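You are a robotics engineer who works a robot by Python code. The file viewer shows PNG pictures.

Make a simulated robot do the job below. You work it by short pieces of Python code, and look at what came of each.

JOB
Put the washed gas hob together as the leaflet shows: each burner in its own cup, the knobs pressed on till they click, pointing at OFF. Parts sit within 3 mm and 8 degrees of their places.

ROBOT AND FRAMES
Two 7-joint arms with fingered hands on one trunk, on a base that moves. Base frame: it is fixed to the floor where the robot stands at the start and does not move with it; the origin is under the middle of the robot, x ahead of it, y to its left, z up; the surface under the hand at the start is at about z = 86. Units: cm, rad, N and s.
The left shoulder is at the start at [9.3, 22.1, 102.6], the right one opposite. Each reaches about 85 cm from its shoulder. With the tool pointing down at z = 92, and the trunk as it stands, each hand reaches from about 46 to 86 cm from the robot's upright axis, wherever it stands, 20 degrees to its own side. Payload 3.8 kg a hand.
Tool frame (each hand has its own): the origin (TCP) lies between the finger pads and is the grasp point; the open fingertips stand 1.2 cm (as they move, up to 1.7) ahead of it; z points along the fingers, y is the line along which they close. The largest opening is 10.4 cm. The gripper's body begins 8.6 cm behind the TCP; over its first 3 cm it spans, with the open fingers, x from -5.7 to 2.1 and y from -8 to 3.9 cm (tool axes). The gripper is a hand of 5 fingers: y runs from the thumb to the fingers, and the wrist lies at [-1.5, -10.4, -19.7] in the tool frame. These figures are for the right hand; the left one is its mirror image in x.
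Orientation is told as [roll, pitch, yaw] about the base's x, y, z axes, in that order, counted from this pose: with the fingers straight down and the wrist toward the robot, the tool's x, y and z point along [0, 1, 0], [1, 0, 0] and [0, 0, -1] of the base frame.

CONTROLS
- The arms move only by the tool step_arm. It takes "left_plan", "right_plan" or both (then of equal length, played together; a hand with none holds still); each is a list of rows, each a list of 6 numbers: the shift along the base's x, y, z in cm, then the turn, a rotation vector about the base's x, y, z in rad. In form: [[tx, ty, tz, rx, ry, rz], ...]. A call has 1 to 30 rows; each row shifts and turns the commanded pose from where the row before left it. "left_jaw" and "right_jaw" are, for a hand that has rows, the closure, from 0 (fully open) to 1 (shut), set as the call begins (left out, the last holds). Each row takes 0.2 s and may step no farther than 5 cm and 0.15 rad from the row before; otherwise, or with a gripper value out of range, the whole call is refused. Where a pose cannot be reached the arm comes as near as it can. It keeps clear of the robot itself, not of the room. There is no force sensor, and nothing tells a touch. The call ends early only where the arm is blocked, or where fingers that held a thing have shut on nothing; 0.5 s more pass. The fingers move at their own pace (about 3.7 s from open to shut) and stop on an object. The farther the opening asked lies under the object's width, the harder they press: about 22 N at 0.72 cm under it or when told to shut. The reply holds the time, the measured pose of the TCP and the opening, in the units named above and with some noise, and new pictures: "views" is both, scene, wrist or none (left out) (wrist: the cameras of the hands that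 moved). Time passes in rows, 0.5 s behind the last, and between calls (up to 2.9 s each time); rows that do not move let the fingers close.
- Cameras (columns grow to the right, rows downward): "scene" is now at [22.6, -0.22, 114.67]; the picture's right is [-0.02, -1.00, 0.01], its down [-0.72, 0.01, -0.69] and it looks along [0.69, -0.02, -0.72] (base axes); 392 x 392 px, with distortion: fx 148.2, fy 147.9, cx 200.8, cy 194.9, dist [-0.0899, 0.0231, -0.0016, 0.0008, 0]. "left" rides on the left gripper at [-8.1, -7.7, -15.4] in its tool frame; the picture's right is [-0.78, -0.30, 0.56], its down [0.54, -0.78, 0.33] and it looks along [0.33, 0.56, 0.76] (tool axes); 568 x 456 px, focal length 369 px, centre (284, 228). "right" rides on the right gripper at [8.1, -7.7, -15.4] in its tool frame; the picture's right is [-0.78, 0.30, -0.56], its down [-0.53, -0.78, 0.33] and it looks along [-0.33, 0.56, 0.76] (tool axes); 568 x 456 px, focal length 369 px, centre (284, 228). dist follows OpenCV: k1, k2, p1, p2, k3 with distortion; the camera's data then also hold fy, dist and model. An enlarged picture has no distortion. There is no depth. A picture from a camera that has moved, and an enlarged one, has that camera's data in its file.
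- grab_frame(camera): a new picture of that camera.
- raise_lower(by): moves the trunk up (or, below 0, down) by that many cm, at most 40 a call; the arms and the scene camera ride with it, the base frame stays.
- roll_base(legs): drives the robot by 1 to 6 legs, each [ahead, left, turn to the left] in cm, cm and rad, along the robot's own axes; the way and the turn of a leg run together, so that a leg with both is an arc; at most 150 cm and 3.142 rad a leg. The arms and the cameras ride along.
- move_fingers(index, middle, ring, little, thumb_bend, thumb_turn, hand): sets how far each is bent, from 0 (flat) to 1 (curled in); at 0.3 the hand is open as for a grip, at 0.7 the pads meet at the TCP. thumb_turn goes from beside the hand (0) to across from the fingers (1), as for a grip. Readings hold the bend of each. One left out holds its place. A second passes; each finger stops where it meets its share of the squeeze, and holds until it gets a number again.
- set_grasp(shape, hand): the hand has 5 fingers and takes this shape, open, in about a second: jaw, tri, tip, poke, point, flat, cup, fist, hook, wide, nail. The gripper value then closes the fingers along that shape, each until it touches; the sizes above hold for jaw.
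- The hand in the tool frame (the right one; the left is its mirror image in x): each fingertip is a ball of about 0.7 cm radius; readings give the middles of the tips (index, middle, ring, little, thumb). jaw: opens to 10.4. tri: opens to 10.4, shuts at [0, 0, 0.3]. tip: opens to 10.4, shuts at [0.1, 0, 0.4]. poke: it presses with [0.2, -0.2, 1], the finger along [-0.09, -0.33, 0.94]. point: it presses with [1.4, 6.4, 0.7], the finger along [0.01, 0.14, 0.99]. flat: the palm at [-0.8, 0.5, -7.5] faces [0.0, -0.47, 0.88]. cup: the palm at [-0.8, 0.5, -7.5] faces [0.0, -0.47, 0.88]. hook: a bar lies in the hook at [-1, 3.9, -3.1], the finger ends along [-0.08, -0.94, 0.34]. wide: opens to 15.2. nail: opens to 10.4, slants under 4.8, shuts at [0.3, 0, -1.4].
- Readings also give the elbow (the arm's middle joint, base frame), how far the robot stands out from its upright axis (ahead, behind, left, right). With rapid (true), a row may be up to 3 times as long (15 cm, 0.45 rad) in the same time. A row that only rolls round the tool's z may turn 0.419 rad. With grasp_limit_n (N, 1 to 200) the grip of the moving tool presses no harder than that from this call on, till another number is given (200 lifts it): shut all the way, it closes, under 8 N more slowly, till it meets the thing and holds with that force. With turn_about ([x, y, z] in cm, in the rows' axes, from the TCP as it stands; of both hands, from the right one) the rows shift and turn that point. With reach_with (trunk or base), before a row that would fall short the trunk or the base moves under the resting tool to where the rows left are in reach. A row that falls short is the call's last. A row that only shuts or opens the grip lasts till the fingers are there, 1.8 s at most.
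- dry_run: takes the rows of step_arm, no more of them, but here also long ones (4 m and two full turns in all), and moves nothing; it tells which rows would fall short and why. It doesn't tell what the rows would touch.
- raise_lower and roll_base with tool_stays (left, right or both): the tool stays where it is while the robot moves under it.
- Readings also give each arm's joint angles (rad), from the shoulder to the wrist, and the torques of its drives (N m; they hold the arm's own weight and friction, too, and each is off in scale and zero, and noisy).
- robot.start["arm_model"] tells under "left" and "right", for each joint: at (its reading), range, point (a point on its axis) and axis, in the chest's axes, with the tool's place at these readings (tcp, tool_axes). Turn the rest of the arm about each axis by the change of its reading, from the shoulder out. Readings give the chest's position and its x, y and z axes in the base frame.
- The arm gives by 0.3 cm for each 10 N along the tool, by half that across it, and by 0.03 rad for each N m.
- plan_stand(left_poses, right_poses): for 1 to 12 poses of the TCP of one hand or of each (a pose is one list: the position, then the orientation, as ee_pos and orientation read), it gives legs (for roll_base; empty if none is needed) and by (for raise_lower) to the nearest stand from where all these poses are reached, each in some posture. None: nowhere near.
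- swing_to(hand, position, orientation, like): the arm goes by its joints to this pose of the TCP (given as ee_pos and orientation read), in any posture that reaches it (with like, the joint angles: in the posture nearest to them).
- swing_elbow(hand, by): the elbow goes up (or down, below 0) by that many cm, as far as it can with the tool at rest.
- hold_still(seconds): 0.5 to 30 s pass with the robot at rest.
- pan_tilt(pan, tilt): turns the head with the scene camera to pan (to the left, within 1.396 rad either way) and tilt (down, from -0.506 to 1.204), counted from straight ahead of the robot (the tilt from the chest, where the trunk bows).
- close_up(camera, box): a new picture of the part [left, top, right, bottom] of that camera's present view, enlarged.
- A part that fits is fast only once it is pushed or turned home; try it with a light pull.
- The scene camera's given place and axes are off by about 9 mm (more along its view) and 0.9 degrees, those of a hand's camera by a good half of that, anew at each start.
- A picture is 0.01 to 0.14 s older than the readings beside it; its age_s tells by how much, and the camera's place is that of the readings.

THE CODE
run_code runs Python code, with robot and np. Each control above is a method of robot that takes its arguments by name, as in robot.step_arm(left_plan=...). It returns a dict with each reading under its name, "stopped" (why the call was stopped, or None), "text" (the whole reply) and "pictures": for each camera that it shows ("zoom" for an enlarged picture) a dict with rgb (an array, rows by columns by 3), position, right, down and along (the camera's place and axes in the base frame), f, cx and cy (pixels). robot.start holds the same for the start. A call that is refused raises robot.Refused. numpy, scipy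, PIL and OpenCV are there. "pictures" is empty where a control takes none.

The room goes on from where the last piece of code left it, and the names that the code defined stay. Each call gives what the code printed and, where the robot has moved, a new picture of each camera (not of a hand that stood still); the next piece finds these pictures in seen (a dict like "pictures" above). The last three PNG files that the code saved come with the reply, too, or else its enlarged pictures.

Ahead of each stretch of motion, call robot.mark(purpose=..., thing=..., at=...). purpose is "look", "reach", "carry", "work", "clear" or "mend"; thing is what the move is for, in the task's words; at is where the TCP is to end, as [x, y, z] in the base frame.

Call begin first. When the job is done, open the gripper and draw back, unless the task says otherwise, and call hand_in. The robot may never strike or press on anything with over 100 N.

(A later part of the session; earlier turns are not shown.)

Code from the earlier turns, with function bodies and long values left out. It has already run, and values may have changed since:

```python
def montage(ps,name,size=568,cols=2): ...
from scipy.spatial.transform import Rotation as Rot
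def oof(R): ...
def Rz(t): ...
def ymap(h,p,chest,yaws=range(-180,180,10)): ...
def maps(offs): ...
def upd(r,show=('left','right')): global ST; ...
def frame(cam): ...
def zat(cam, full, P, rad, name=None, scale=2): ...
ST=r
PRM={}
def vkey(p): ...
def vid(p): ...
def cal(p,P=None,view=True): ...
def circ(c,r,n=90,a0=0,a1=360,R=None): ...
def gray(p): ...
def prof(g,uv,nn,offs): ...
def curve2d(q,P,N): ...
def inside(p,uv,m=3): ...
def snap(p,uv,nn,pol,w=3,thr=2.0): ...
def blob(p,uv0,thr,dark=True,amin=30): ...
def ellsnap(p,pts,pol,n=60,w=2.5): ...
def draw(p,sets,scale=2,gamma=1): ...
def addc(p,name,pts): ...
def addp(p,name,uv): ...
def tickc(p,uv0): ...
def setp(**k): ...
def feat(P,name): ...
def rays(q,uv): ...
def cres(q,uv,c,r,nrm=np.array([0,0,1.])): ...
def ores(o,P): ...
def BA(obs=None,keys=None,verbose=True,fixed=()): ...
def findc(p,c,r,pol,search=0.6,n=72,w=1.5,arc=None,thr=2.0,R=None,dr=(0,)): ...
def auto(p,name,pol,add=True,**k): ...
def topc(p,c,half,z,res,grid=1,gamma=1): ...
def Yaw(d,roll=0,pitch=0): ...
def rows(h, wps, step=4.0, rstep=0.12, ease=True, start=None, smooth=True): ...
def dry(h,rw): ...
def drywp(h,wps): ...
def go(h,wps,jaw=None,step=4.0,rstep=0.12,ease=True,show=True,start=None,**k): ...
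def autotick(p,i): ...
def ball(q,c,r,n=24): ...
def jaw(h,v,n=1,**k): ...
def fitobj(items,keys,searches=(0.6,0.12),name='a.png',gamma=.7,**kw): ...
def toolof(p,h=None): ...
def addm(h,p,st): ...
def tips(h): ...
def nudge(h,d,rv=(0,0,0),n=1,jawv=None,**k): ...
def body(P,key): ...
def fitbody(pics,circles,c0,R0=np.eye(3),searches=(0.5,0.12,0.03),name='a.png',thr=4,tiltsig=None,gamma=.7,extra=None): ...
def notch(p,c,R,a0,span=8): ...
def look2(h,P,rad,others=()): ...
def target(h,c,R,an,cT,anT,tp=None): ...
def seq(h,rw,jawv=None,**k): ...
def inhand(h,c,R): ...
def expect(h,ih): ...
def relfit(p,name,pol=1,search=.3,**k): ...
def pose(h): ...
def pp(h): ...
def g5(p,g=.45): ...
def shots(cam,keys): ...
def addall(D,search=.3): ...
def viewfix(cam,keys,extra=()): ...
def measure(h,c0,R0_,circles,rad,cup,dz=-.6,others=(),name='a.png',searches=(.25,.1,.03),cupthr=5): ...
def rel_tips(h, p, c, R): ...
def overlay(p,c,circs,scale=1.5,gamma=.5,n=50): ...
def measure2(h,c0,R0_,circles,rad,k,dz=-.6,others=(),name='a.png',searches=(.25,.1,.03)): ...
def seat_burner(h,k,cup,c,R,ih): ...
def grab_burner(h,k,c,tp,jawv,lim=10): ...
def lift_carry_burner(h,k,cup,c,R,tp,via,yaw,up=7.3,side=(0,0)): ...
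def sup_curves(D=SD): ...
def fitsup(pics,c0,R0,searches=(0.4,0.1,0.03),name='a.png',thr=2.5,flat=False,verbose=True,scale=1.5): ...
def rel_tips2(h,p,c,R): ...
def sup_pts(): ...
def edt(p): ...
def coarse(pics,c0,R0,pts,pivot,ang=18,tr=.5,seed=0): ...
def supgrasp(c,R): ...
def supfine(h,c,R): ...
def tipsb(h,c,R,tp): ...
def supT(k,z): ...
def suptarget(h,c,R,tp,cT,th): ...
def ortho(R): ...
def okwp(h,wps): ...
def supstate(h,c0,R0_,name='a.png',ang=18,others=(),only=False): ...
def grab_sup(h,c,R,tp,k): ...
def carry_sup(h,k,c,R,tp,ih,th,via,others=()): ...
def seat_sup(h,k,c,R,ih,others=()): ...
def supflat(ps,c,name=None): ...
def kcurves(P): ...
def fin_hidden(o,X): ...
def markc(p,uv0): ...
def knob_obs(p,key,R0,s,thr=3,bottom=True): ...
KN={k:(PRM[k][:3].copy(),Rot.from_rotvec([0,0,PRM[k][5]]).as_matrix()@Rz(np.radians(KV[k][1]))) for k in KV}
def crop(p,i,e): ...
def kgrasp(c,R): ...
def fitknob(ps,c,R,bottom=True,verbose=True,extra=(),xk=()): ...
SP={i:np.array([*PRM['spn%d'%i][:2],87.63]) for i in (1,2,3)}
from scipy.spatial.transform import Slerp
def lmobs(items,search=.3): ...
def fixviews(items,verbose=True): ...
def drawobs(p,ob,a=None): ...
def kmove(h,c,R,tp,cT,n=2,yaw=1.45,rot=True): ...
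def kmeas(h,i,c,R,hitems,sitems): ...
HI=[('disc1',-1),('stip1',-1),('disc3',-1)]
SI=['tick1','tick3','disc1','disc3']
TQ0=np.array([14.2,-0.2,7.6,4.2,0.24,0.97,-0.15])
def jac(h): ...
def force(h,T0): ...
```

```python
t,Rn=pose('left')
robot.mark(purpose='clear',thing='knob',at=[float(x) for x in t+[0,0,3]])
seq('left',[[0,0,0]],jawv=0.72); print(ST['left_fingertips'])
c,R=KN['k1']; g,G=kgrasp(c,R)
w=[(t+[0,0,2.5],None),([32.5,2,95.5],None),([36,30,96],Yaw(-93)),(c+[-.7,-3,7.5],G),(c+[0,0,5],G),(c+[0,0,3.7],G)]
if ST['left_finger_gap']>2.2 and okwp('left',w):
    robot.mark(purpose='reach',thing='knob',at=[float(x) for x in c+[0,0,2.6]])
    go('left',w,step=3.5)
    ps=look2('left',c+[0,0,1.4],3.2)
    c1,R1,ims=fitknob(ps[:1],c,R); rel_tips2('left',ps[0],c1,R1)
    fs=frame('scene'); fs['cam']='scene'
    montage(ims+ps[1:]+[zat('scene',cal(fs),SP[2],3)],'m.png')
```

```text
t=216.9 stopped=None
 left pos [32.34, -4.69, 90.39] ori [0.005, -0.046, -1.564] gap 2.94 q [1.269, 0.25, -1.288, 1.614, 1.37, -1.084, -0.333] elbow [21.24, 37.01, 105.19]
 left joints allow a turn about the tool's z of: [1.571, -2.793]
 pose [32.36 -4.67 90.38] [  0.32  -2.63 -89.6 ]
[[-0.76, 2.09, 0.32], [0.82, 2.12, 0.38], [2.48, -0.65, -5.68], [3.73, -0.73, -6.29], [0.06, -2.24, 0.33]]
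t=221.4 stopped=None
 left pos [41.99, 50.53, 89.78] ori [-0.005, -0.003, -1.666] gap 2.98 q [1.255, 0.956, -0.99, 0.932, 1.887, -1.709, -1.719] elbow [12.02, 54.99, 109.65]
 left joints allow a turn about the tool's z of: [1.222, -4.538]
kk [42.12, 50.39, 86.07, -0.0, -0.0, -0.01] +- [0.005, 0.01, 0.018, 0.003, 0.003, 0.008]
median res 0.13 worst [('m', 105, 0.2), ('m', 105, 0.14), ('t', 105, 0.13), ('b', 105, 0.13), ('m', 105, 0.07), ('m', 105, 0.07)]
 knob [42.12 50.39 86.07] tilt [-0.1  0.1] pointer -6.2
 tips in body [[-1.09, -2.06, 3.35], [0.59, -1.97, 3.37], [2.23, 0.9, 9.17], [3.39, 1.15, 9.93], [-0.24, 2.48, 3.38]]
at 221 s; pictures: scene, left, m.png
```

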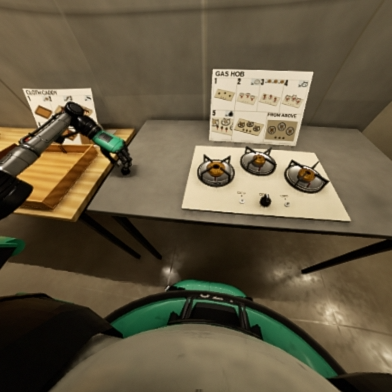

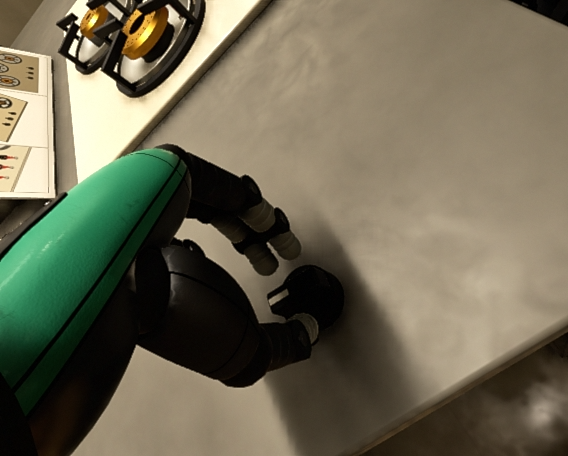

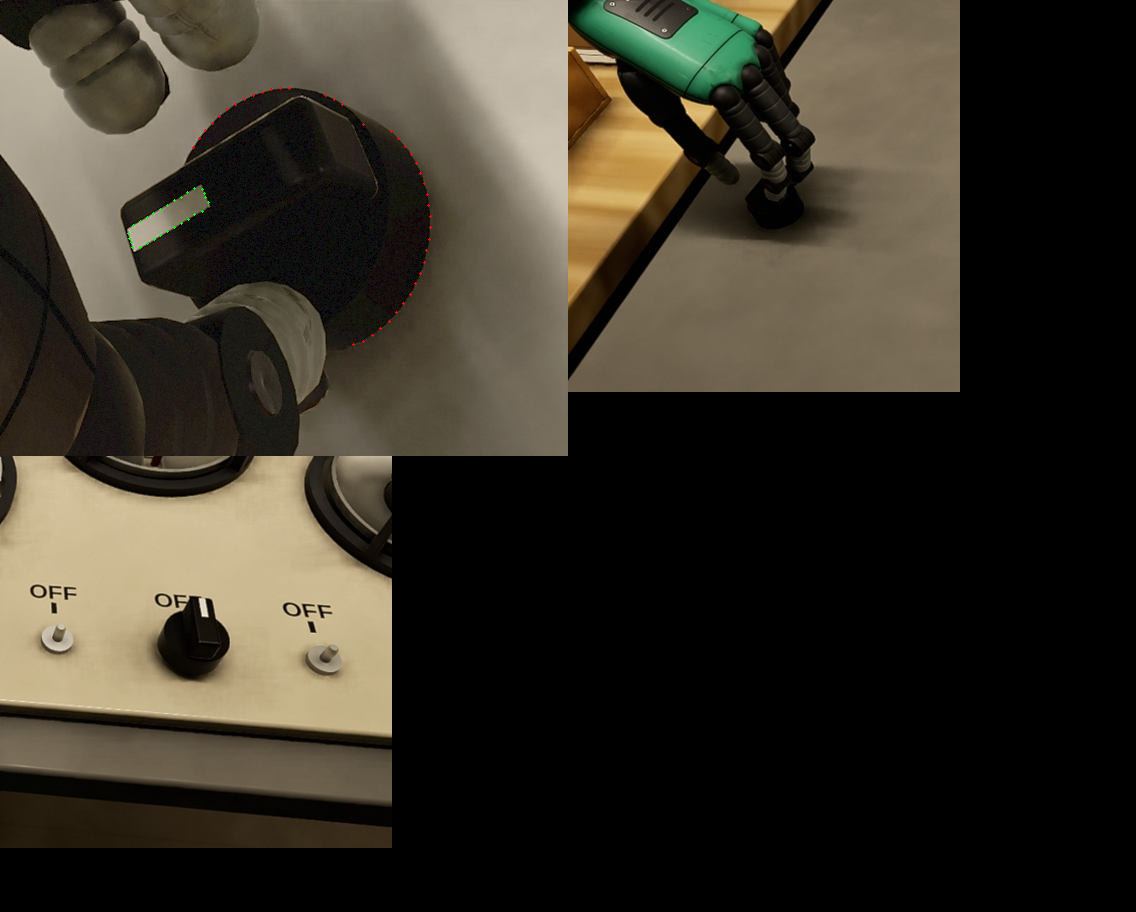

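```python
d=R1@np.array([0.2,-0.15,-1.1])
seq('left',[d*.6,d*.4])
ps=look2('left',c+[0,0,1.4],3.2)
c1,R1,ims=fitknob(ps[:1],c1,R1,verbose=False); tp=rel_tips2('left',ps[0],c1,R1)
L=((tp[0]+np.array(ST['left_fingertips'])@tp[1].T-c1)@R1)[[0,1,4]]
if 2.12<L[:,2].mean()<2.42:
    seq('left',[[0,0,0]],jawv=1.0,grasp_limit_n=18)
    print(ST['left_fingertips'],ST['left_bend'])
    ps=look2('left',c+[0,0,1.4],3.2)
    c1,R1,ims=fitknob(ps[:1],c1,R1); tp=rel_tips2('left',ps[0],c1,R1)
montage(ims+ps[1:],'m.png')
```

```text
t=222.1 stopped=None
 left pos [42.21, 50.44, 88.66] ori [-0.005, -0.005, -1.668] gap 2.98 q [1.241, 0.942, -0.991, 0.915, 1.881, -1.693, -1.733] elbow [12.45, 54.52, 109.47]
 left joints allow a turn about the tool's z of: [1.222, -4.538]
 pose [42.2  50.46 88.66] [ -0.24  -0.27 -95.55]
 knob [42.23 50.48 86.07] tilt [0.1 0.2] pointer -6.2
 tips in body [[-0.88, -2.22, 2.2], [0.8, -2.13, 2.21], [2.42, 0.73, 8.02], [3.58, 0.98, 8.79], [-0.04, 2.32, 2.24]]
t=223.8 stopped=None
 left pos [42.2, 50.43, 88.65] ori [-0.005, -0.003, -1.666] gap 0.89 q [1.239, 0.941, -0.991, 0.915, 1.88, -1.693, -1.733] elbow [12.45, 54.52, 109.47]
 left joints allow a turn about the tool's z of: [1.222, -4.538]
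 pose [42.2  50.45 88.65] [ -0.23  -0.2  -95.48]
[[-0.82, 1.04, 0.35], [0.88, 0.93, 0.33], [2.45, -0.7, -6.02], [3.54, -0.72, -6.65], [0.01, -1.22, 0.21]] [0.68, 0.69, 0.98, 0.99, 0.64, 1.0]
kk [42.3, 50.79, 86.1, 0.05, -0.01, 0.05] +- [0.006, 0.011, 0.024, 0.004, 0.003, 0.009]
median res 0.16 worst [('m', 106, 0.26), ('m', 106, 0.17), ('b', 106, 0.17), ('m', 106, 0.15), ('t', 106, 0.15), ('m', 106, 0.11)]
 knob [42.3  50.79 86.1 ] tilt [-0.2 -3. ] pointer -3.1
 tips in body [[-0.95, -1.22, 2.28], [0.75, -1.18, 2.29], [2.42, 0.74, 8.54], [3.51, 0.75, 9.17], [-0.03, 1.01, 2.29]]
at 224 s; pictures: scene, left, m.png
```

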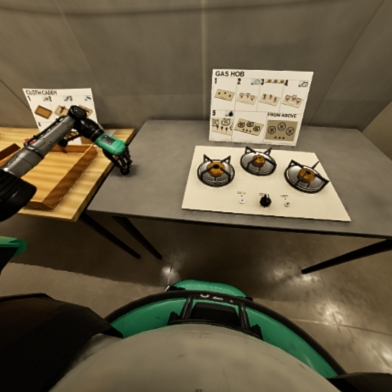

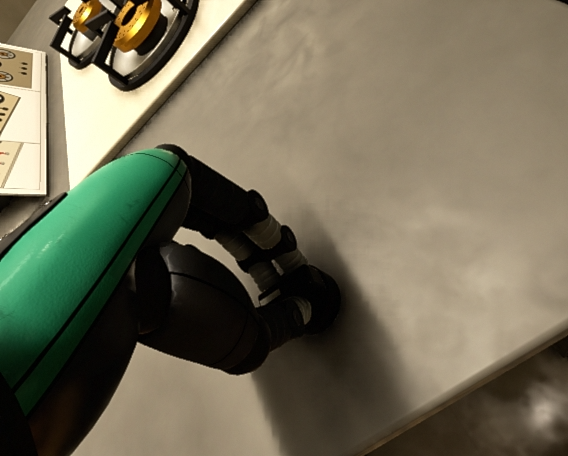

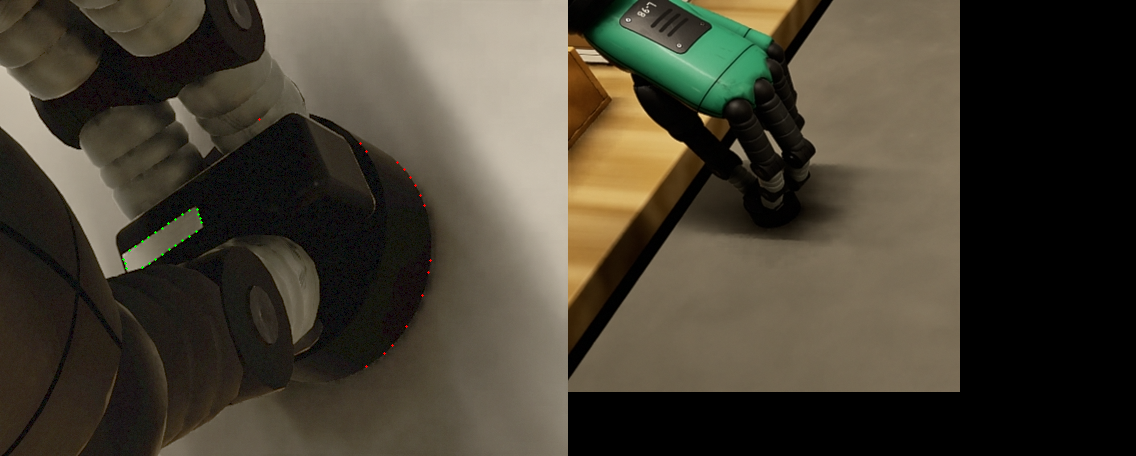

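```python
T,Q=suptarget('left',c1,R1,tp,SP[1]+[0,0,2.0],1.45)
print(T,np.degrees(oof(Q)))
KH=(tp[1].T@(c1-tp[0]),tp[1].T@R1)
t,Rn=pose('left')
sl=Slerp([0,1],Rot.from_matrix([Rn,Q]))
w=[(t+[-.2,-.3,2.5],None),([40,43,95.3],sl(.15).as_matrix()),([33.5,21,96],sl(.7).as_matrix()),(T+[0,4,2.2],Q),(T,Q)]
robot.mark(purpose='carry',thing='knob',at=[float(x) for x in T-[0,0,2.0]])
if okwp('left',w): go('left',w,step=3.5)
t,Rn=pp('left'); c2=t+Rn@KH[0]; R2=Rn@KH[1]
ps=look2('left',c2+[0,0,.3],3.4); montage(ps,'m.png')
```

```text
[31.98341229  2.6020107  92.20226113] [ -0.09562004  -3.2124692  -90.91522597]
t=227.8 stopped=None
 left pos [32.19, 2.7, 92.49] ori [0.0, -0.051, -1.59] gap 0.85 q [1.258, 0.473, -1.223, 1.784, 1.489, -1.133, -0.421] elbow [19.81, 43.01, 105.72]
 left joints allow a turn about the tool's z of: [2.618, -3.142]
 pose [32.2   2.7  92.48] [-1.000e-02 -2.940e+00 -9.112e+01]
at 228 s; pictures: scene, left, m.png
```

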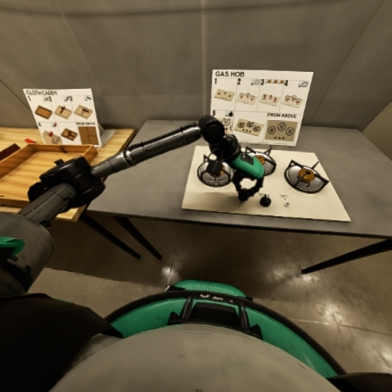

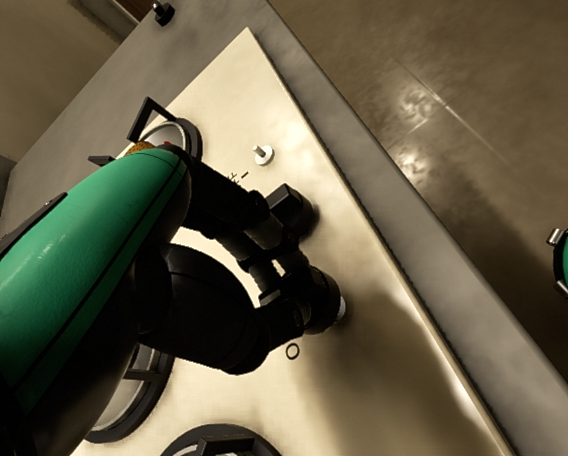

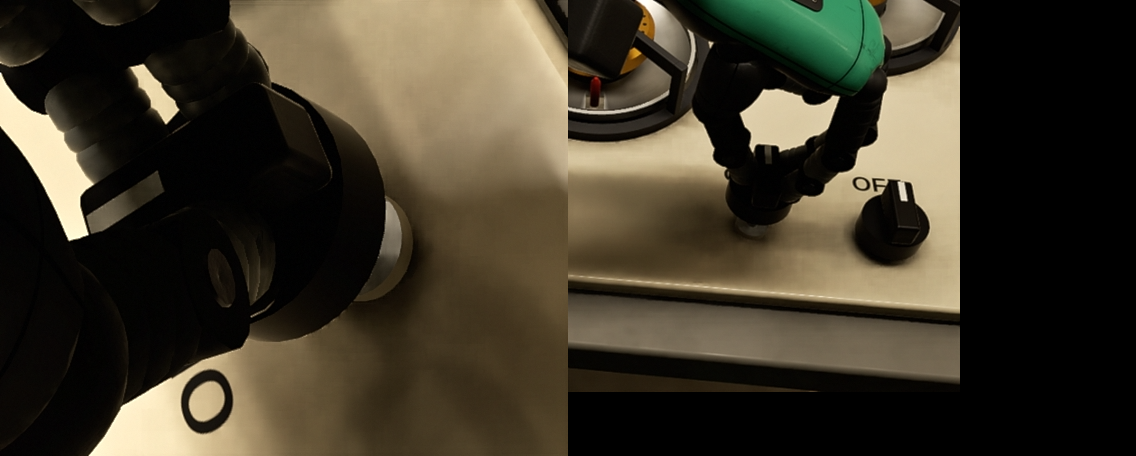

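```python
def kmeas(h,i,c,R,hitems,sitems,verbose=True):
    ps=look2(h,c+[0,0,.6],3.4); D=shots(h,sorted({'sp'+n[-1] for n,_ in hitems if n[-1]!=str(i)})); S=shots('scene',sorted({'sp'+n[-1] for n in sitems}))
    it=[(ps[0] if n[-1]==str(i) else D['sp'+n[-1]],n,pol) for n,pol in hitems if n[-1]==str(i) or 'sp'+n[-1] in D]+[(S['sp'+n[-1]],n,0) for n in sitems]
    for k in S: S[k]['vid']=vid(ps[1])
    for k in D: D[k]['vid']=vid(ps[0])
    ob,vk=fixviews(it,False) if it else ([],[])
    c,R,ims=fitknob(ps,c,R,extra=ob,xk=sorted(set(vk)|{'v%d'%vid(p) for p in ps}),verbose=verbose)
    print(' OFF',np.round(c-SP[i],2)); tp=rel_tips2(h,ps[0],c,R); print(' tool',np.round(tp[0],2),'torques',ST[h+'_joint torques'])
    montage([drawobs(ps[0],ob,ims[0]),drawobs(ps[1],ob,ims[1])]+[drawobs(D[k],ob) for k in D if k!='full']+[drawobs(S[k],ob) for k in S if k!='full'],'m.png')
    return c,R,tp
HI=[('disc3',-1),('stip3',-1),('tick3',0)]; SI=['tick3','disc3']
c2,R2,tp=kmeas('left',1,c2,R2,HI+[('disc1',-1)],SI)
```

```text
kk [32.34, 2.7, 89.73, -0.0, 0.0, -0.03] +- [0.012, 0.013, 0.031, 0.003, 0.003, 0.006]
v107 [-0.0765, -0.0784, 0.2949, 0.0002, 0.0041, 0.0066] +- 
v91 [0.1353, -0.0205, 0.0809, 0.0016, 0.0018, 0.0038] +- 
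median res 0.24 worst [('tick3', 91, 1.57), ('disc3', 91, 1.57), ('tick3', 107, 0.83), ('disc1', 107, 0.5), ('t', 91, 0.45), ('disc3', 107, 0.42), ('m', 107, 0.39), ('m', 91, 0.33)]
 knob [32.34  2.7  89.73] tilt [ 0.  -0.1] pointer -0.5
 OFF [ 0.27 -0.1   2.1 ]
 tips in body [[-1.02, -1.17, 2.23], [0.8, -1.19, 2.27], [2.47, 0.58, 9.14], [3.63, 0.52, 9.66], [-0.04, 0.98, 2.29]]
 tool [32.27  2.46 92.29] torques [13.66, 0.7, 8.05, 4.06, 0.23, 0.98, -0.19]
at 228 s; pictures: m.png
```

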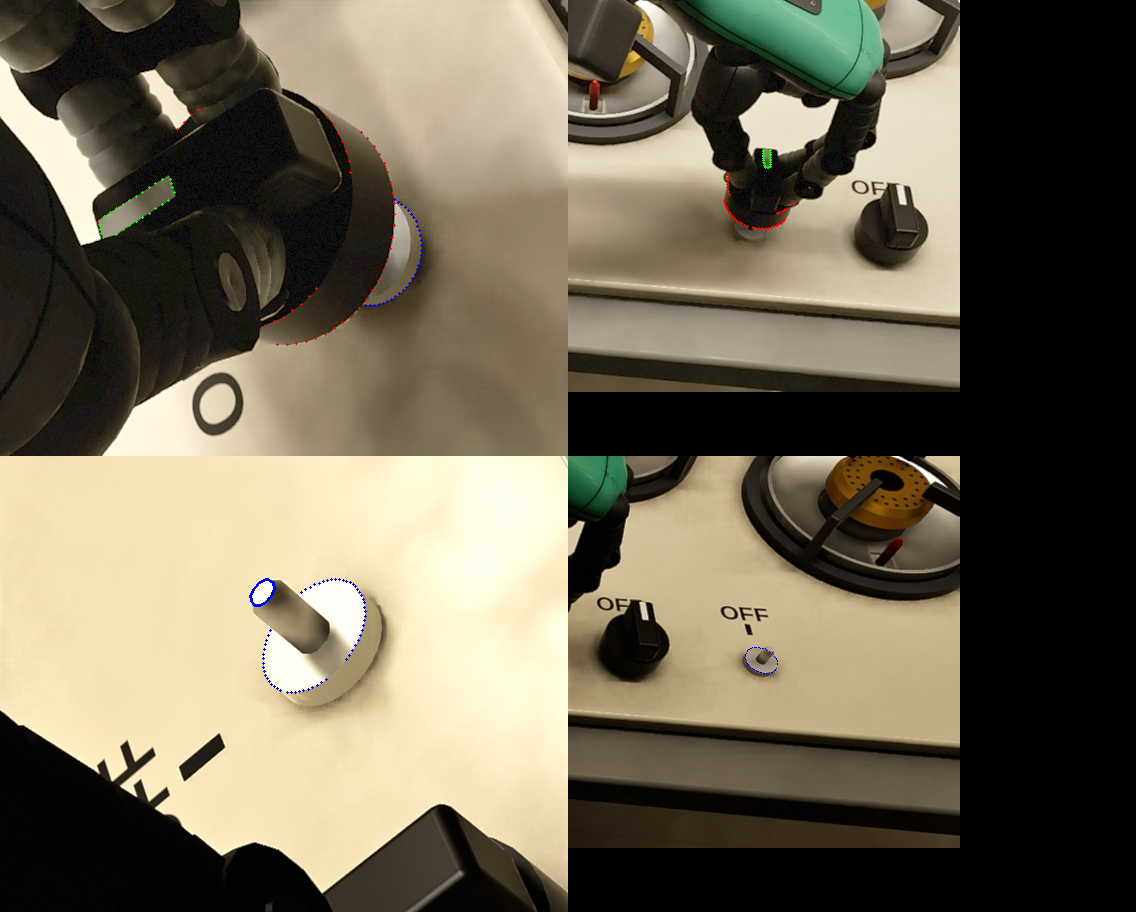

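```python
def fixviews(items,verbose=True):
    keys=sorted({'v%d'%vid(i[0]) for i in items})
    for k in keys: PRM[k]=np.zeros(6)
    ob=lmobs([i for i in items if not i[1].startswith('stip') and i[1] not in LATE],.3); BA(ob,keys,verbose=False)
    ob=lmobs(items,.05); BA(ob,keys,verbose=verbose); return ob,keys
LATE={'disc1'}
t,Rn=pose('left'); c2=t+Rn@KH[0]; R2=Rn@KH[1]
c2,R2,tp=kmeas('left',1,c2,R2,HI+[('disc1',-1)],SI)
```

```text
kk [32.19, 2.89, 89.81, -0.01, 0.0, -0.03] +- [0.012, 0.014, 0.03, 0.003, 0.003, 0.007]
v107 [0.0976, -0.0356, 0.0508, 0.0004, 0.0004, -0.0] +- 
v91 [0.0016, -0.0111, 0.0041, 0.0, 0.0004, 0.0007] +- 
median res 0.11 worst [('t', 91, 0.47), ('t', 107, 0.23), ('b', 107, 0.21), ('stip3', 107, 0.2), ('m', 91, 0.19), ('m', 107, 0.16), ('m', 107, 0.12), ('m', 107, 0.11)]
 knob [32.19  2.89 89.81] tilt [0.1 0.3] pointer -0.6
 OFF [0.12 0.08 2.18]
 tips in body [[-1.02, -1.17, 2.25], [0.8, -1.18, 2.29], [2.45, 0.6, 9.16], [3.61, 0.54, 9.68], [-0.05, 0.98, 2.31]]
 tool [32.12  2.67 92.38] torques [13.66, 0.7, 8.05, 4.06, 0.23, 0.98, -0.19]
at 228 s; pictures: m.png
```

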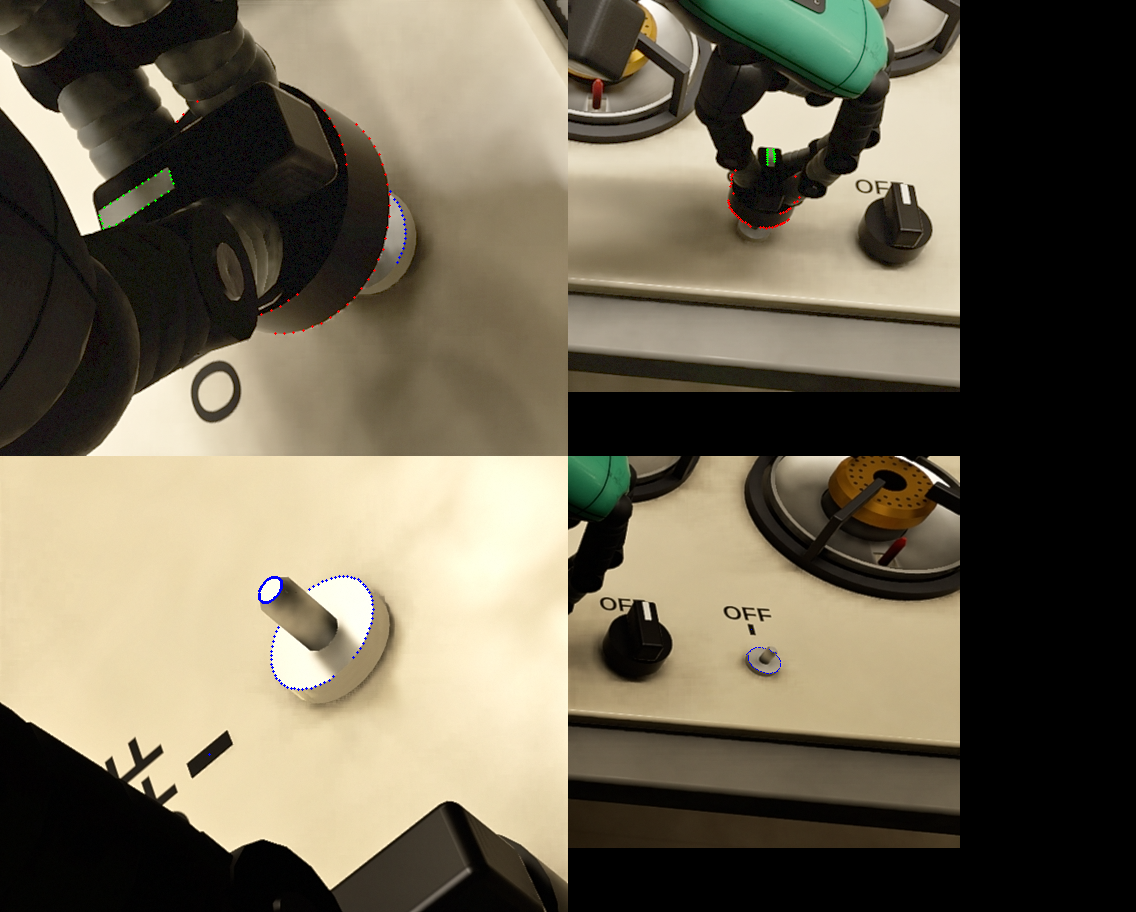

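```python
d=np.array([-0.09,-0.06,-0.82,0,0,np.radians(1.9)])
seq('left',[d*.6,d*.4])
c2,R2,tp=kmeas('left',1,SP[1]+[0,0,1.3],Rz(np.radians(1.45)),HI,SI)
```

```text
t=228.5 stopped=None
 left pos [31.88, 2.58, 91.37] ori [0.001, -0.057, -1.561] gap 0.75 q [1.239, 0.482, -1.234, 1.805, 1.449, -1.101, -0.382] elbow [19.29, 43.59, 105.48]
 left joints allow a turn about the tool's z of: [2.618, -3.142]
 pose [31.81  2.49 91.41] [-1.000e-02 -3.340e+00 -8.939e+01]
kk [31.95, 2.74, 88.9, -0.0, -0.02, -0.02] +- [0.023, 0.02, 0.029, 0.003, 0.003, 0.007]
v108 [-0.0466, 0.097, -0.0492, -0.0007, -0.001, 0.0006] +- 
v91 [0.0166, 0.0027, 0.0138, -0.0001, -0.0001, -0.0006] +- 
median res 0.1 worst [('m', 108, 0.29), ('b', 108, 0.25), ('b', 91, 0.2), ('t', 108, 0.16), ('m', 91, 0.15), ('stip3', 108, 0.14), ('m', 108, 0.11), ('t', 91, 0.1)]
 knob [31.95  2.74 88.9 ] tilt [-1.2  0.2] pointer 0.3
 OFF [-0.11 -0.06  1.27]
 tips in body [[-1.0, -1.22, 2.29], [0.82, -1.19, 2.29], [2.57, 0.53, 9.08], [3.77, 0.64, 9.6], [-0.07, 0.95, 2.31]]
 tool [31.83  2.49 91.49] torques [13.54, 0.89, 7.58, 4.27, 0.26, 0.95, -0.08]
at 229 s; pictures: scene, left, m.png
```

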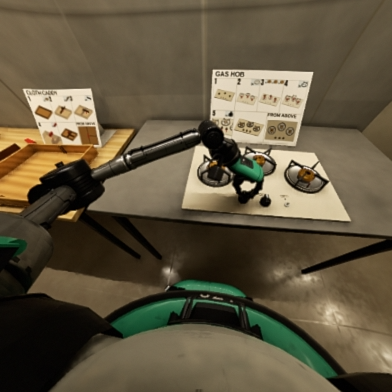

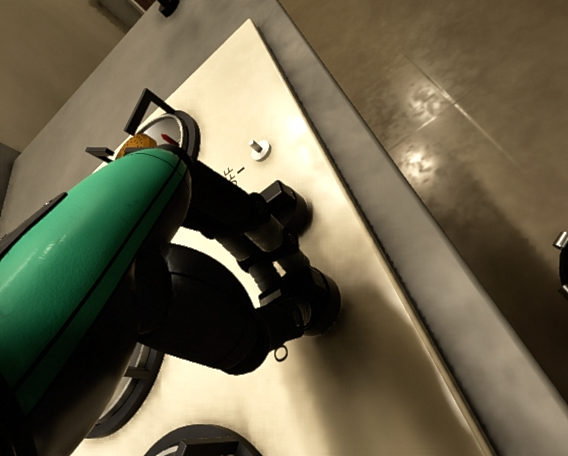

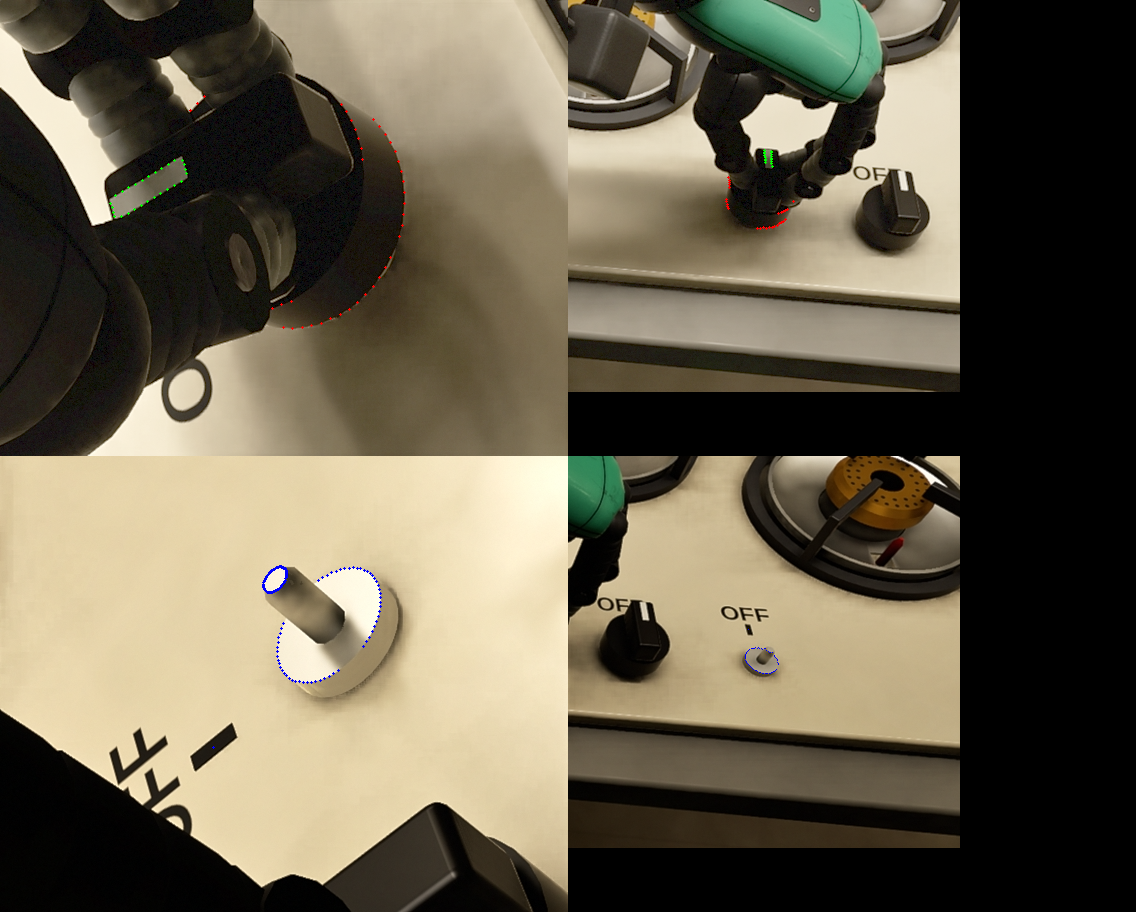

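```python
TQ0=np.array([13.6,0.8,7.7,4.2,0.25,0.96,-0.12])
seq('left',[[0.1,0.03,0,0,np.radians(.8),np.radians(.6)],[0,0,-.15],[0,0,-.28]])
force('left',TQ0)
c2,R2,tp=kmeas('left',1,SP[1]+[0,0,.85],Rz(np.radians(1.45)),HI,SI)
```

```text
t=229.4 stopped=None
 left pos [31.99, 2.59, 90.99] ori [-0.011, -0.05, -1.551] gap 0.74 q [1.236, 0.478, -1.237, 1.792, 1.447, -1.105, -0.379] elbow [19.52, 43.35, 105.38]
 left joints allow a turn about the tool's z of: [2.618, -3.142]
 pose [31.99  2.6  91.01] [ -0.59  -2.92 -88.85]
 force by hand [-0.1 -0.8 -0.3] (model tcp [31.9  2.5 91.2] )
kk [32.06, 2.84, 88.42, 0.01, -0.01, -0.01] +- [0.022, 0.02, 0.029, 0.003, 0.003, 0.007]
v109 [0.0209, -0.0225, 0.0175, 0.0001, -0.0003, -0.0001] +- 
v91 [-0.0034, -0.0052, -0.0054, 0.0001, 0.0003, 0.0004] +- 
median res 0.12 worst [('t', 109, 0.3), ('b', 109, 0.22), ('t', 91, 0.15), ('m', 109, 0.14), ('stip3', 109, 0.14), ('m', 109, 0.13), ('m', 91, 0.12), ('disc3', 109, 0.12)]
 knob [32.06  2.84 88.42] tilt [-0.6 -0.3] pointer 0.9
 OFF [-0.01  0.04  0.79]
 tips in body [[-1.01, -1.21, 2.31], [0.81, -1.19, 2.31], [2.55, 0.54, 9.1], [3.75, 0.65, 9.62], [-0.07, 0.96, 2.32]]
 tool [31.96  2.58 91.02] torques [13.75, 0.01, 7.51, 3.96, 0.3, 0.97, -0.16]
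at 229 s; pictures: scene, left, m.png
```

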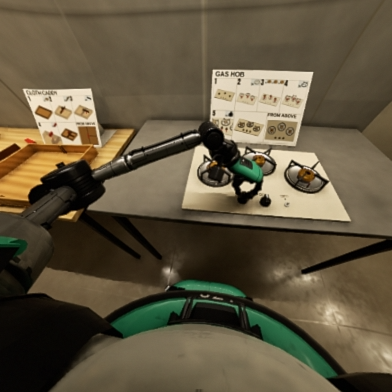

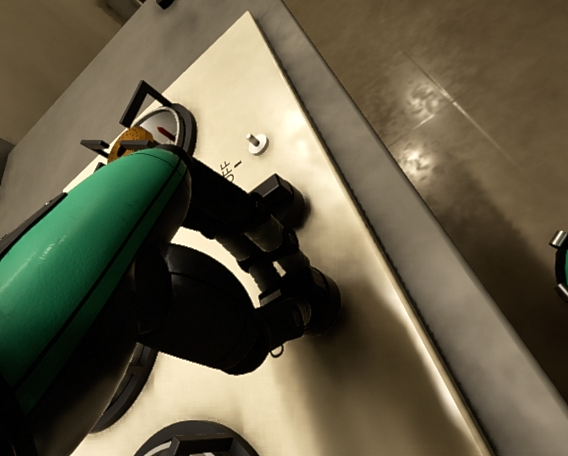

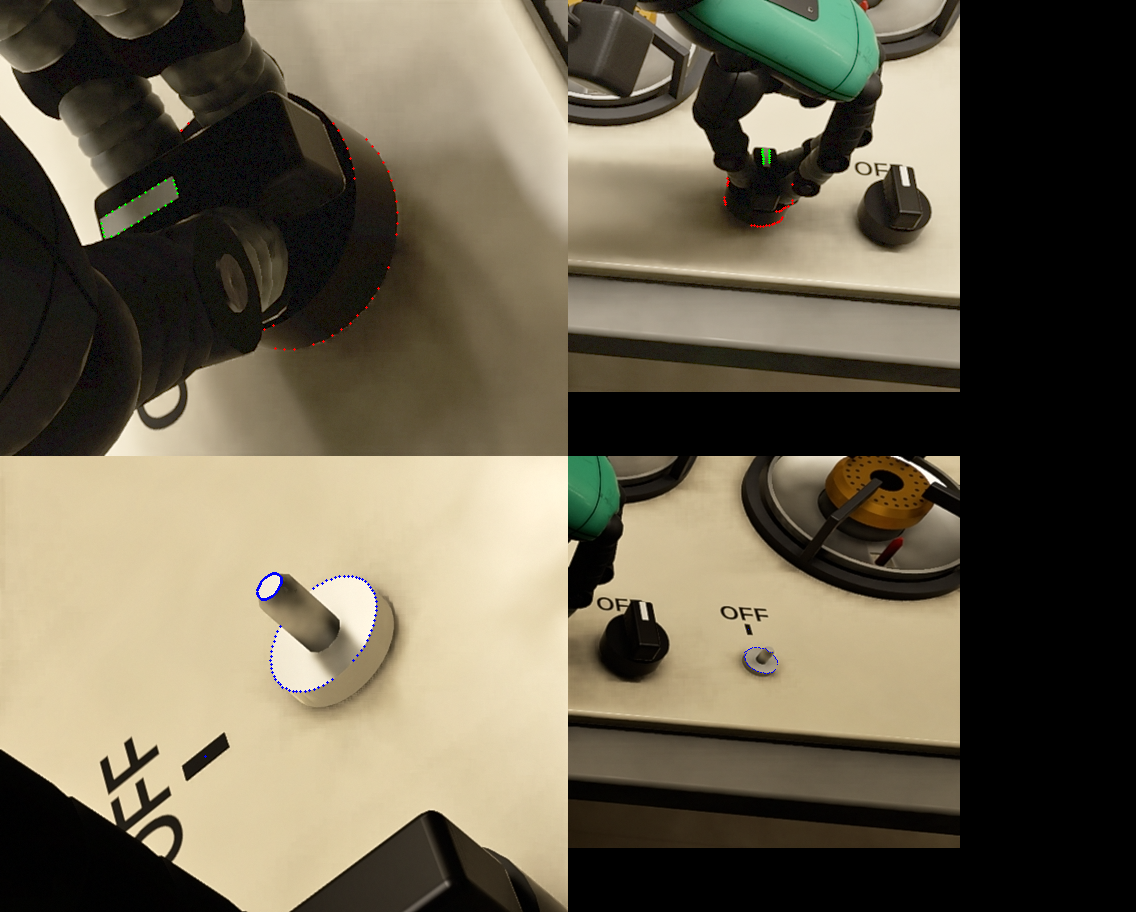

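```python
robot.mark(purpose='work',thing='knob',at=[31.97,2.57,90.2])
seq('left',[[0,-.02,-.35],[0,0,-.35],[0,0,-.35],[0,0,-.3],[0,0,-.3],[0,0,0]])
force('left',TQ0)
c2,R2,tp=kmeas('left',1,SP[1],Rz(np.radians(1.45)),HI,SI)
```

```text
t=230.7 stopped=None
 left pos [31.89, 2.41, 90.16] ori [-0.009, -0.053, -1.55] gap 0.73 q [1.22, 0.473, -1.246, 1.778, 1.436, -1.091, -0.391] elbow [19.41, 43.17, 104.55]
 left joints allow a turn about the tool's z of: [2.618, -3.142]
 pose [31.91  2.48 90.17] [ -0.47  -2.99 -88.79]
 force by hand [  1.4  -4.2 -13.1] (model tcp [32.   2.5 90.1] )
kk [32.04, 2.82, 87.66, 0.01, 0.0, -0.0] +- [0.023, 0.02, 0.031, 0.004, 0.003, 0.007]
v110 [-0.0017, -0.023, -0.011, 0.0015, -0.0002, 0.0] +- 
v111 [0.0252, -0.0042, 0.0258, 0.0002, 0.0002, 0.0] +- 
median res 0.15 worst [('b', 110, 0.29), ('b', 111, 0.2), ('t', 110, 0.19), ('t', 111, 0.18), ('stip3', 110, 0.17), ('m', 110, 0.16), ('m', 111, 0.16), ('m', 110, 0.15)]
 knob [32.04  2.82 87.66] tilt [ 0.2 -0.3] pointer 1.3
 OFF [-0.02  0.02  0.03]
 tips in body [[-0.78, -1.09, 2.18], [0.75, -1.13, 2.19], [2.38, 0.5, 9.09], [3.58, 0.59, 9.63], [-0.19, 1.03, 2.25]]
 tool [31.91  2.52 90.21] torques [9.57, 0.46, 2.65, 2.04, -0.49, 0.41, -0.31]
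at 231 s; pictures: scene, left, m.png
```

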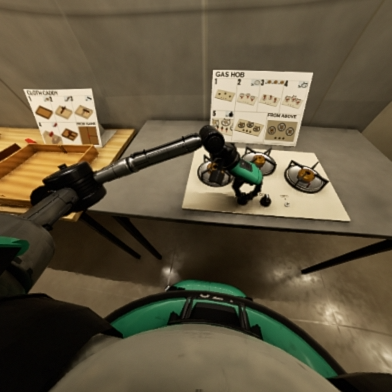

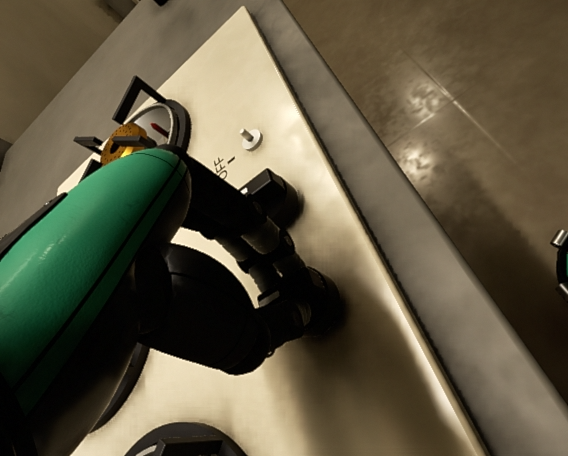

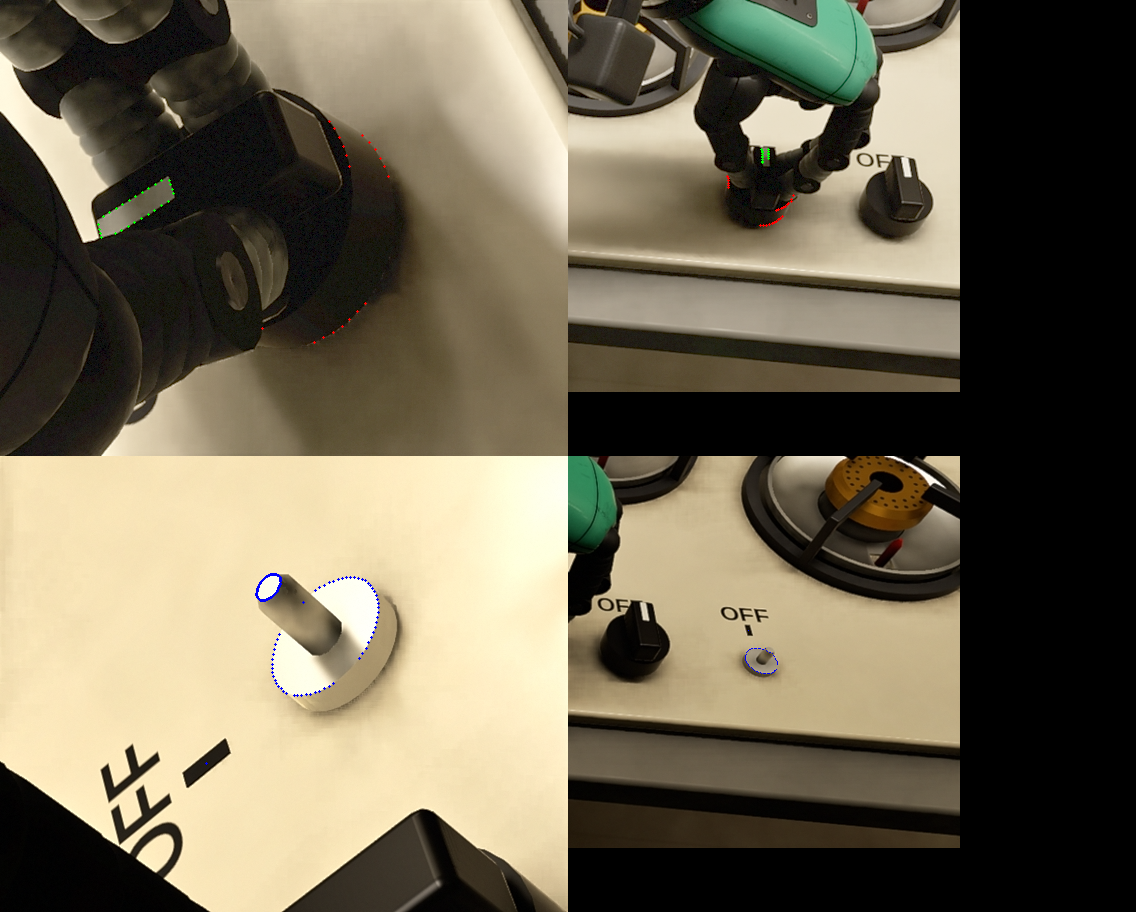

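```python
seq('left',[[0,0,.45],[0,0,.4],[0,0,.28]])
force('left',TQ0)
c2,R2,tp=kmeas('left',1,SP[1],Rz(np.radians(1.45)),HI,SI)
```

```text
t=231.5 stopped=None
 left pos [31.95, 2.54, 90.27] ori [-0.012, -0.046, -1.552] gap 0.72 q [1.222, 0.476, -1.243, 1.787, 1.438, -1.1, -0.384] elbow [19.23, 43.56, 104.87]
 left joints allow a turn about the tool's z of: [2.618, -3.142]
 pose [31.97  2.56 90.24] [ -0.68  -2.7  -88.91]
 force by hand [-0.4  1.2  7. ] (model tcp [31.8  2.5 90.3] )
kk [32.06, 2.78, 87.62, -0.0, 0.0, -0.01] +- [0.022, 0.019, 0.029, 0.003, 0.003, 0.008]
v112 [0.0094, -0.0876, -0.0102, 0.0014, -0.0004, -0.0005] +- 
v91 [0.0154, -0.0097, 0.0158, 0.0003, 0.0003, 0.001] +- 
median res 0.16 worst [('m', 112, 0.26), ('m', 91, 0.24), ('stip3', 112, 0.24), ('b', 91, 0.21), ('t', 112, 0.19), ('m', 112, 0.17), ('t', 91, 0.17), ('m', 112, 0.16)]
 knob [32.06  2.78 87.62] tilt [0.1 0.2] pointer 1.0
 OFF [-0.   -0.02 -0.01]
 tips in body [[-0.84, -1.15, 2.31], [0.75, -1.24, 2.33], [2.42, 0.42, 9.16], [3.61, 0.51, 9.69], [-0.2, 1.03, 2.34]]
 tool [31.93  2.5  90.25] torques [16.58, 0.21, 9.98, 5.23, 0.63, 1.41, -0.03]
at 232 s; pictures: scene, m.png
```

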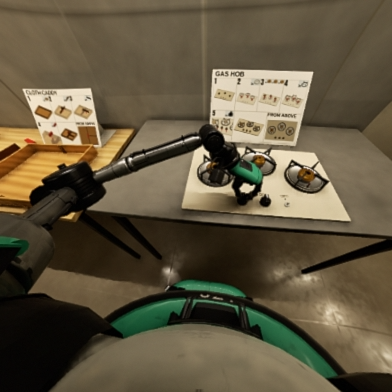

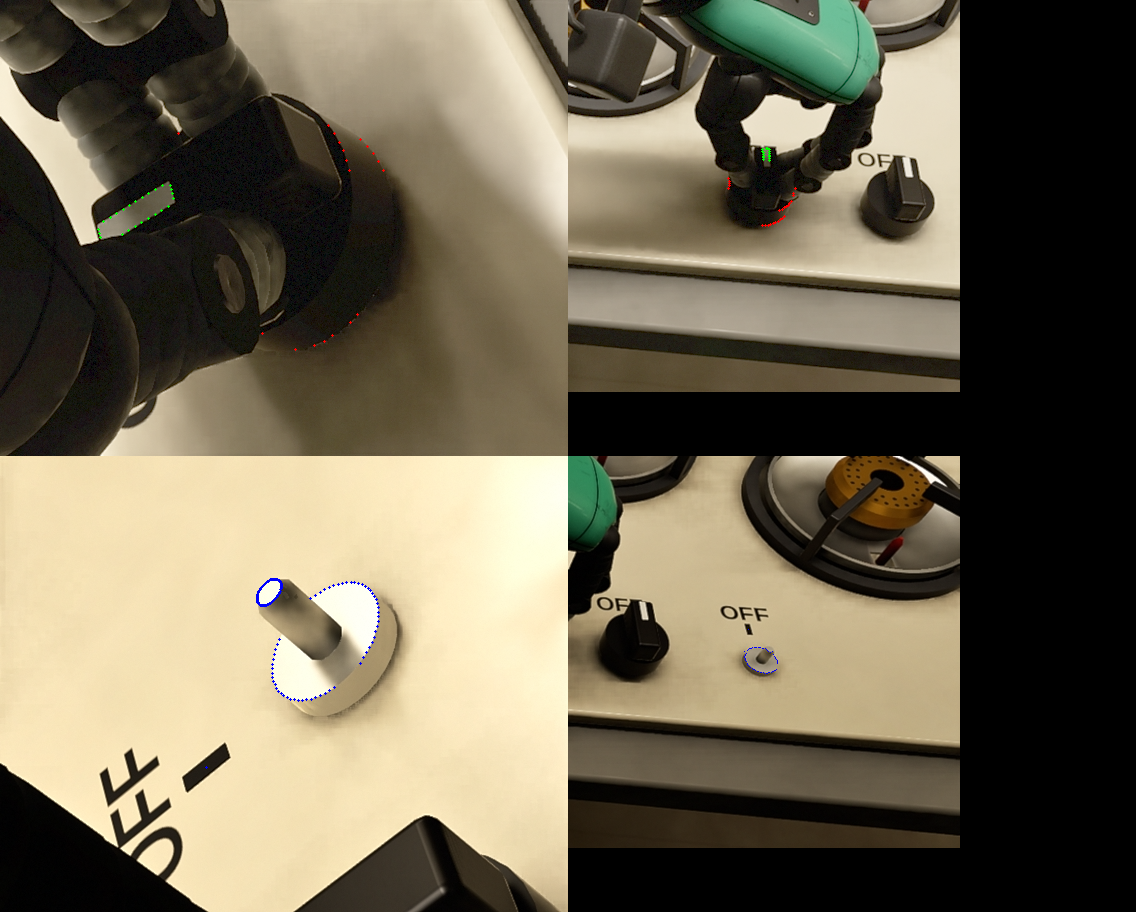

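```python
t,Rn=pose('left')
robot.mark(purpose='clear',thing='knob',at=[28.,38.,102.])
seq('left',[[0,0,0]],jawv=0.72); print(ST['left_fingertips'])
w=[(t+[0,0,2.5],None),([31.5,8,96.5],None),([28,38,102],Yaw(-62))]
if ST['left_finger_gap']>2.2 and okwp('left',w): go('left',w,step=3.5)
c,R=KN['k3']; g,G=kgrasp(c,R)
for tilt in (0,3,-3):
  for yw in (-88.5,-92):
    Q=Rot.from_rotvec([np.radians(-tilt),0,0]).as_matrix()@Yaw(yw)
    w=[(c+[0,0,2.6],G),(c+[0,0,5],G),([42,-47,97],Yaw(-18)),([42,-28,98],Yaw(-60)),(SP[3]+[1,-2,8.5],Q),(SP[3]+[0,0,4.6],Q),(SP[3]+[0,0,1.7],Q)]
    print(tilt,yw,okwp('right',w))
```

```text
t=233.2 stopped=None
 left pos [31.91, 2.58, 90.55] ori [-0.012, -0.051, -1.551] gap 2.93 q [1.225, 0.476, -1.239, 1.789, 1.438, -1.1, -0.382] elbow [19.29, 43.26, 104.75]
 left joints allow a turn about the tool's z of: [2.618, -3.142]
 pose [32.01  2.58 90.51] [ -0.61  -2.97 -88.82]
[[-0.82, 2.22, 0.36], [0.86, 2.08, 0.42], [2.47, -0.58, -5.62], [3.73, -0.88, -6.35], [0.0, -2.3, 0.28]]
t=236.3 stopped=None
 left pos [27.89, 38.18, 101.81] ori [0.0, -0.002, -1.075] gap 2.93 q [1.093, 1.696, -0.84, 2.182, 2.077, -1.1, -0.641] elbow [-5.6, 61.53, 118.94]
 left joints allow a turn about the tool's z of: [2.793, -0.873]
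0 -88.5 True
0 -92 True
3 -88.5 True
3 -92 True
-3 -88.5 True
-3 -92 True
at 236 s; pictures: scene, left
```

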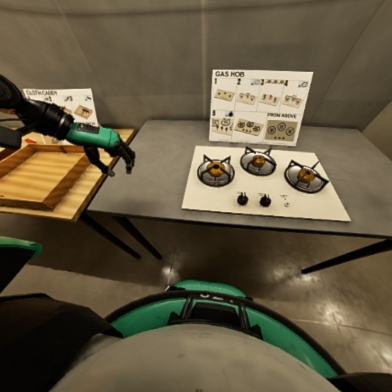

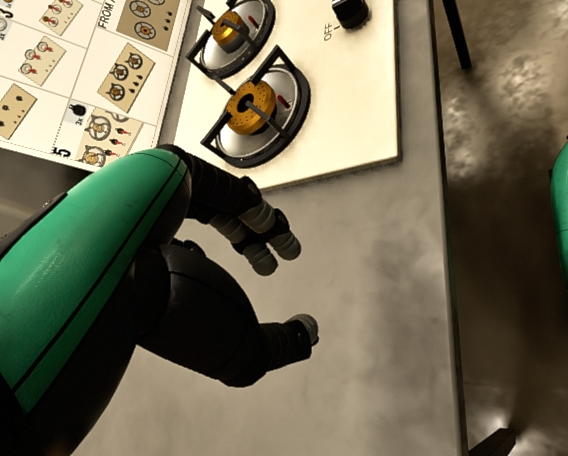

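```python
robot.mark(purpose='reach',thing='knob',at=[float(x) for x in c+[0,0,2.6]])
upd(robot.set_grasp(shape='tri',hand='right'),('right',))
w=[(c+[0,0,3.7],G)]
if okwp('right',w): go('right',w,jaw=0.72,step=1.2)
print(ST['right_fingertips']); pp('right')
ps=look2('right',c+[0,0,1.4],3.2)
c1,R1,ims=fitknob(ps[:1],c,R); rel_tips2('right',ps[0],c1,R1)
montage(ims+ps[1:],'m.png')
```

```text
t=237.2 stopped=None
 right pos [39.61, -56.55, 94.83] ori [0.001, 0.004, 0.073] gap 10.02 q [1.628, 1.417, -1.548, 0.904, 1.99, -1.012, -0.709] elbow [2.0, -40.23, 115.96]
t=239.1 stopped=None
 right pos [39.65, -57.18, 89.74] ori [0.001, 0.004, 0.073] gap 2.87 q [1.485, 1.361, -1.552, 0.812, 2.129, -0.92, -0.822] elbow [3.36, -40.01, 114.65]
 right joints allow a turn about the tool's z of: [2.269, -0.175]
[[0.82, 2.14, 0.39], [-0.88, 2.08, 0.38], [-2.58, -0.64, -5.54], [-3.59, -0.86, -6.21], [0.07, -2.15, 0.26]]
 pose [ 39.74 -57.12  89.75] [0.04 0.29 4.24]
kk [39.87, -57.11, 86.0, -0.0, 0.0, 0.0] +- [0.009, 0.007, 0.02, 0.002, 0.002, 0.006]
median res 0.15 worst [('m', 113, 0.16), ('m', 113, 0.15), ('m', 113, 0.15), ('t', 113, 0.15), ('m', 113, 0.14), ('b', 113, 0.1)]
 knob [ 39.87 -57.11  86.  ] tilt [0.1 0.1] pointer 94.7
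 tips in body [[0.84, -2.1, 3.36], [-0.86, -2.03, 3.37], [-2.55, 0.69, 9.29], [-3.56, 0.91, 9.96], [0.12, 2.2, 3.5]]
at 239 s; pictures: scene, right, m.png
```

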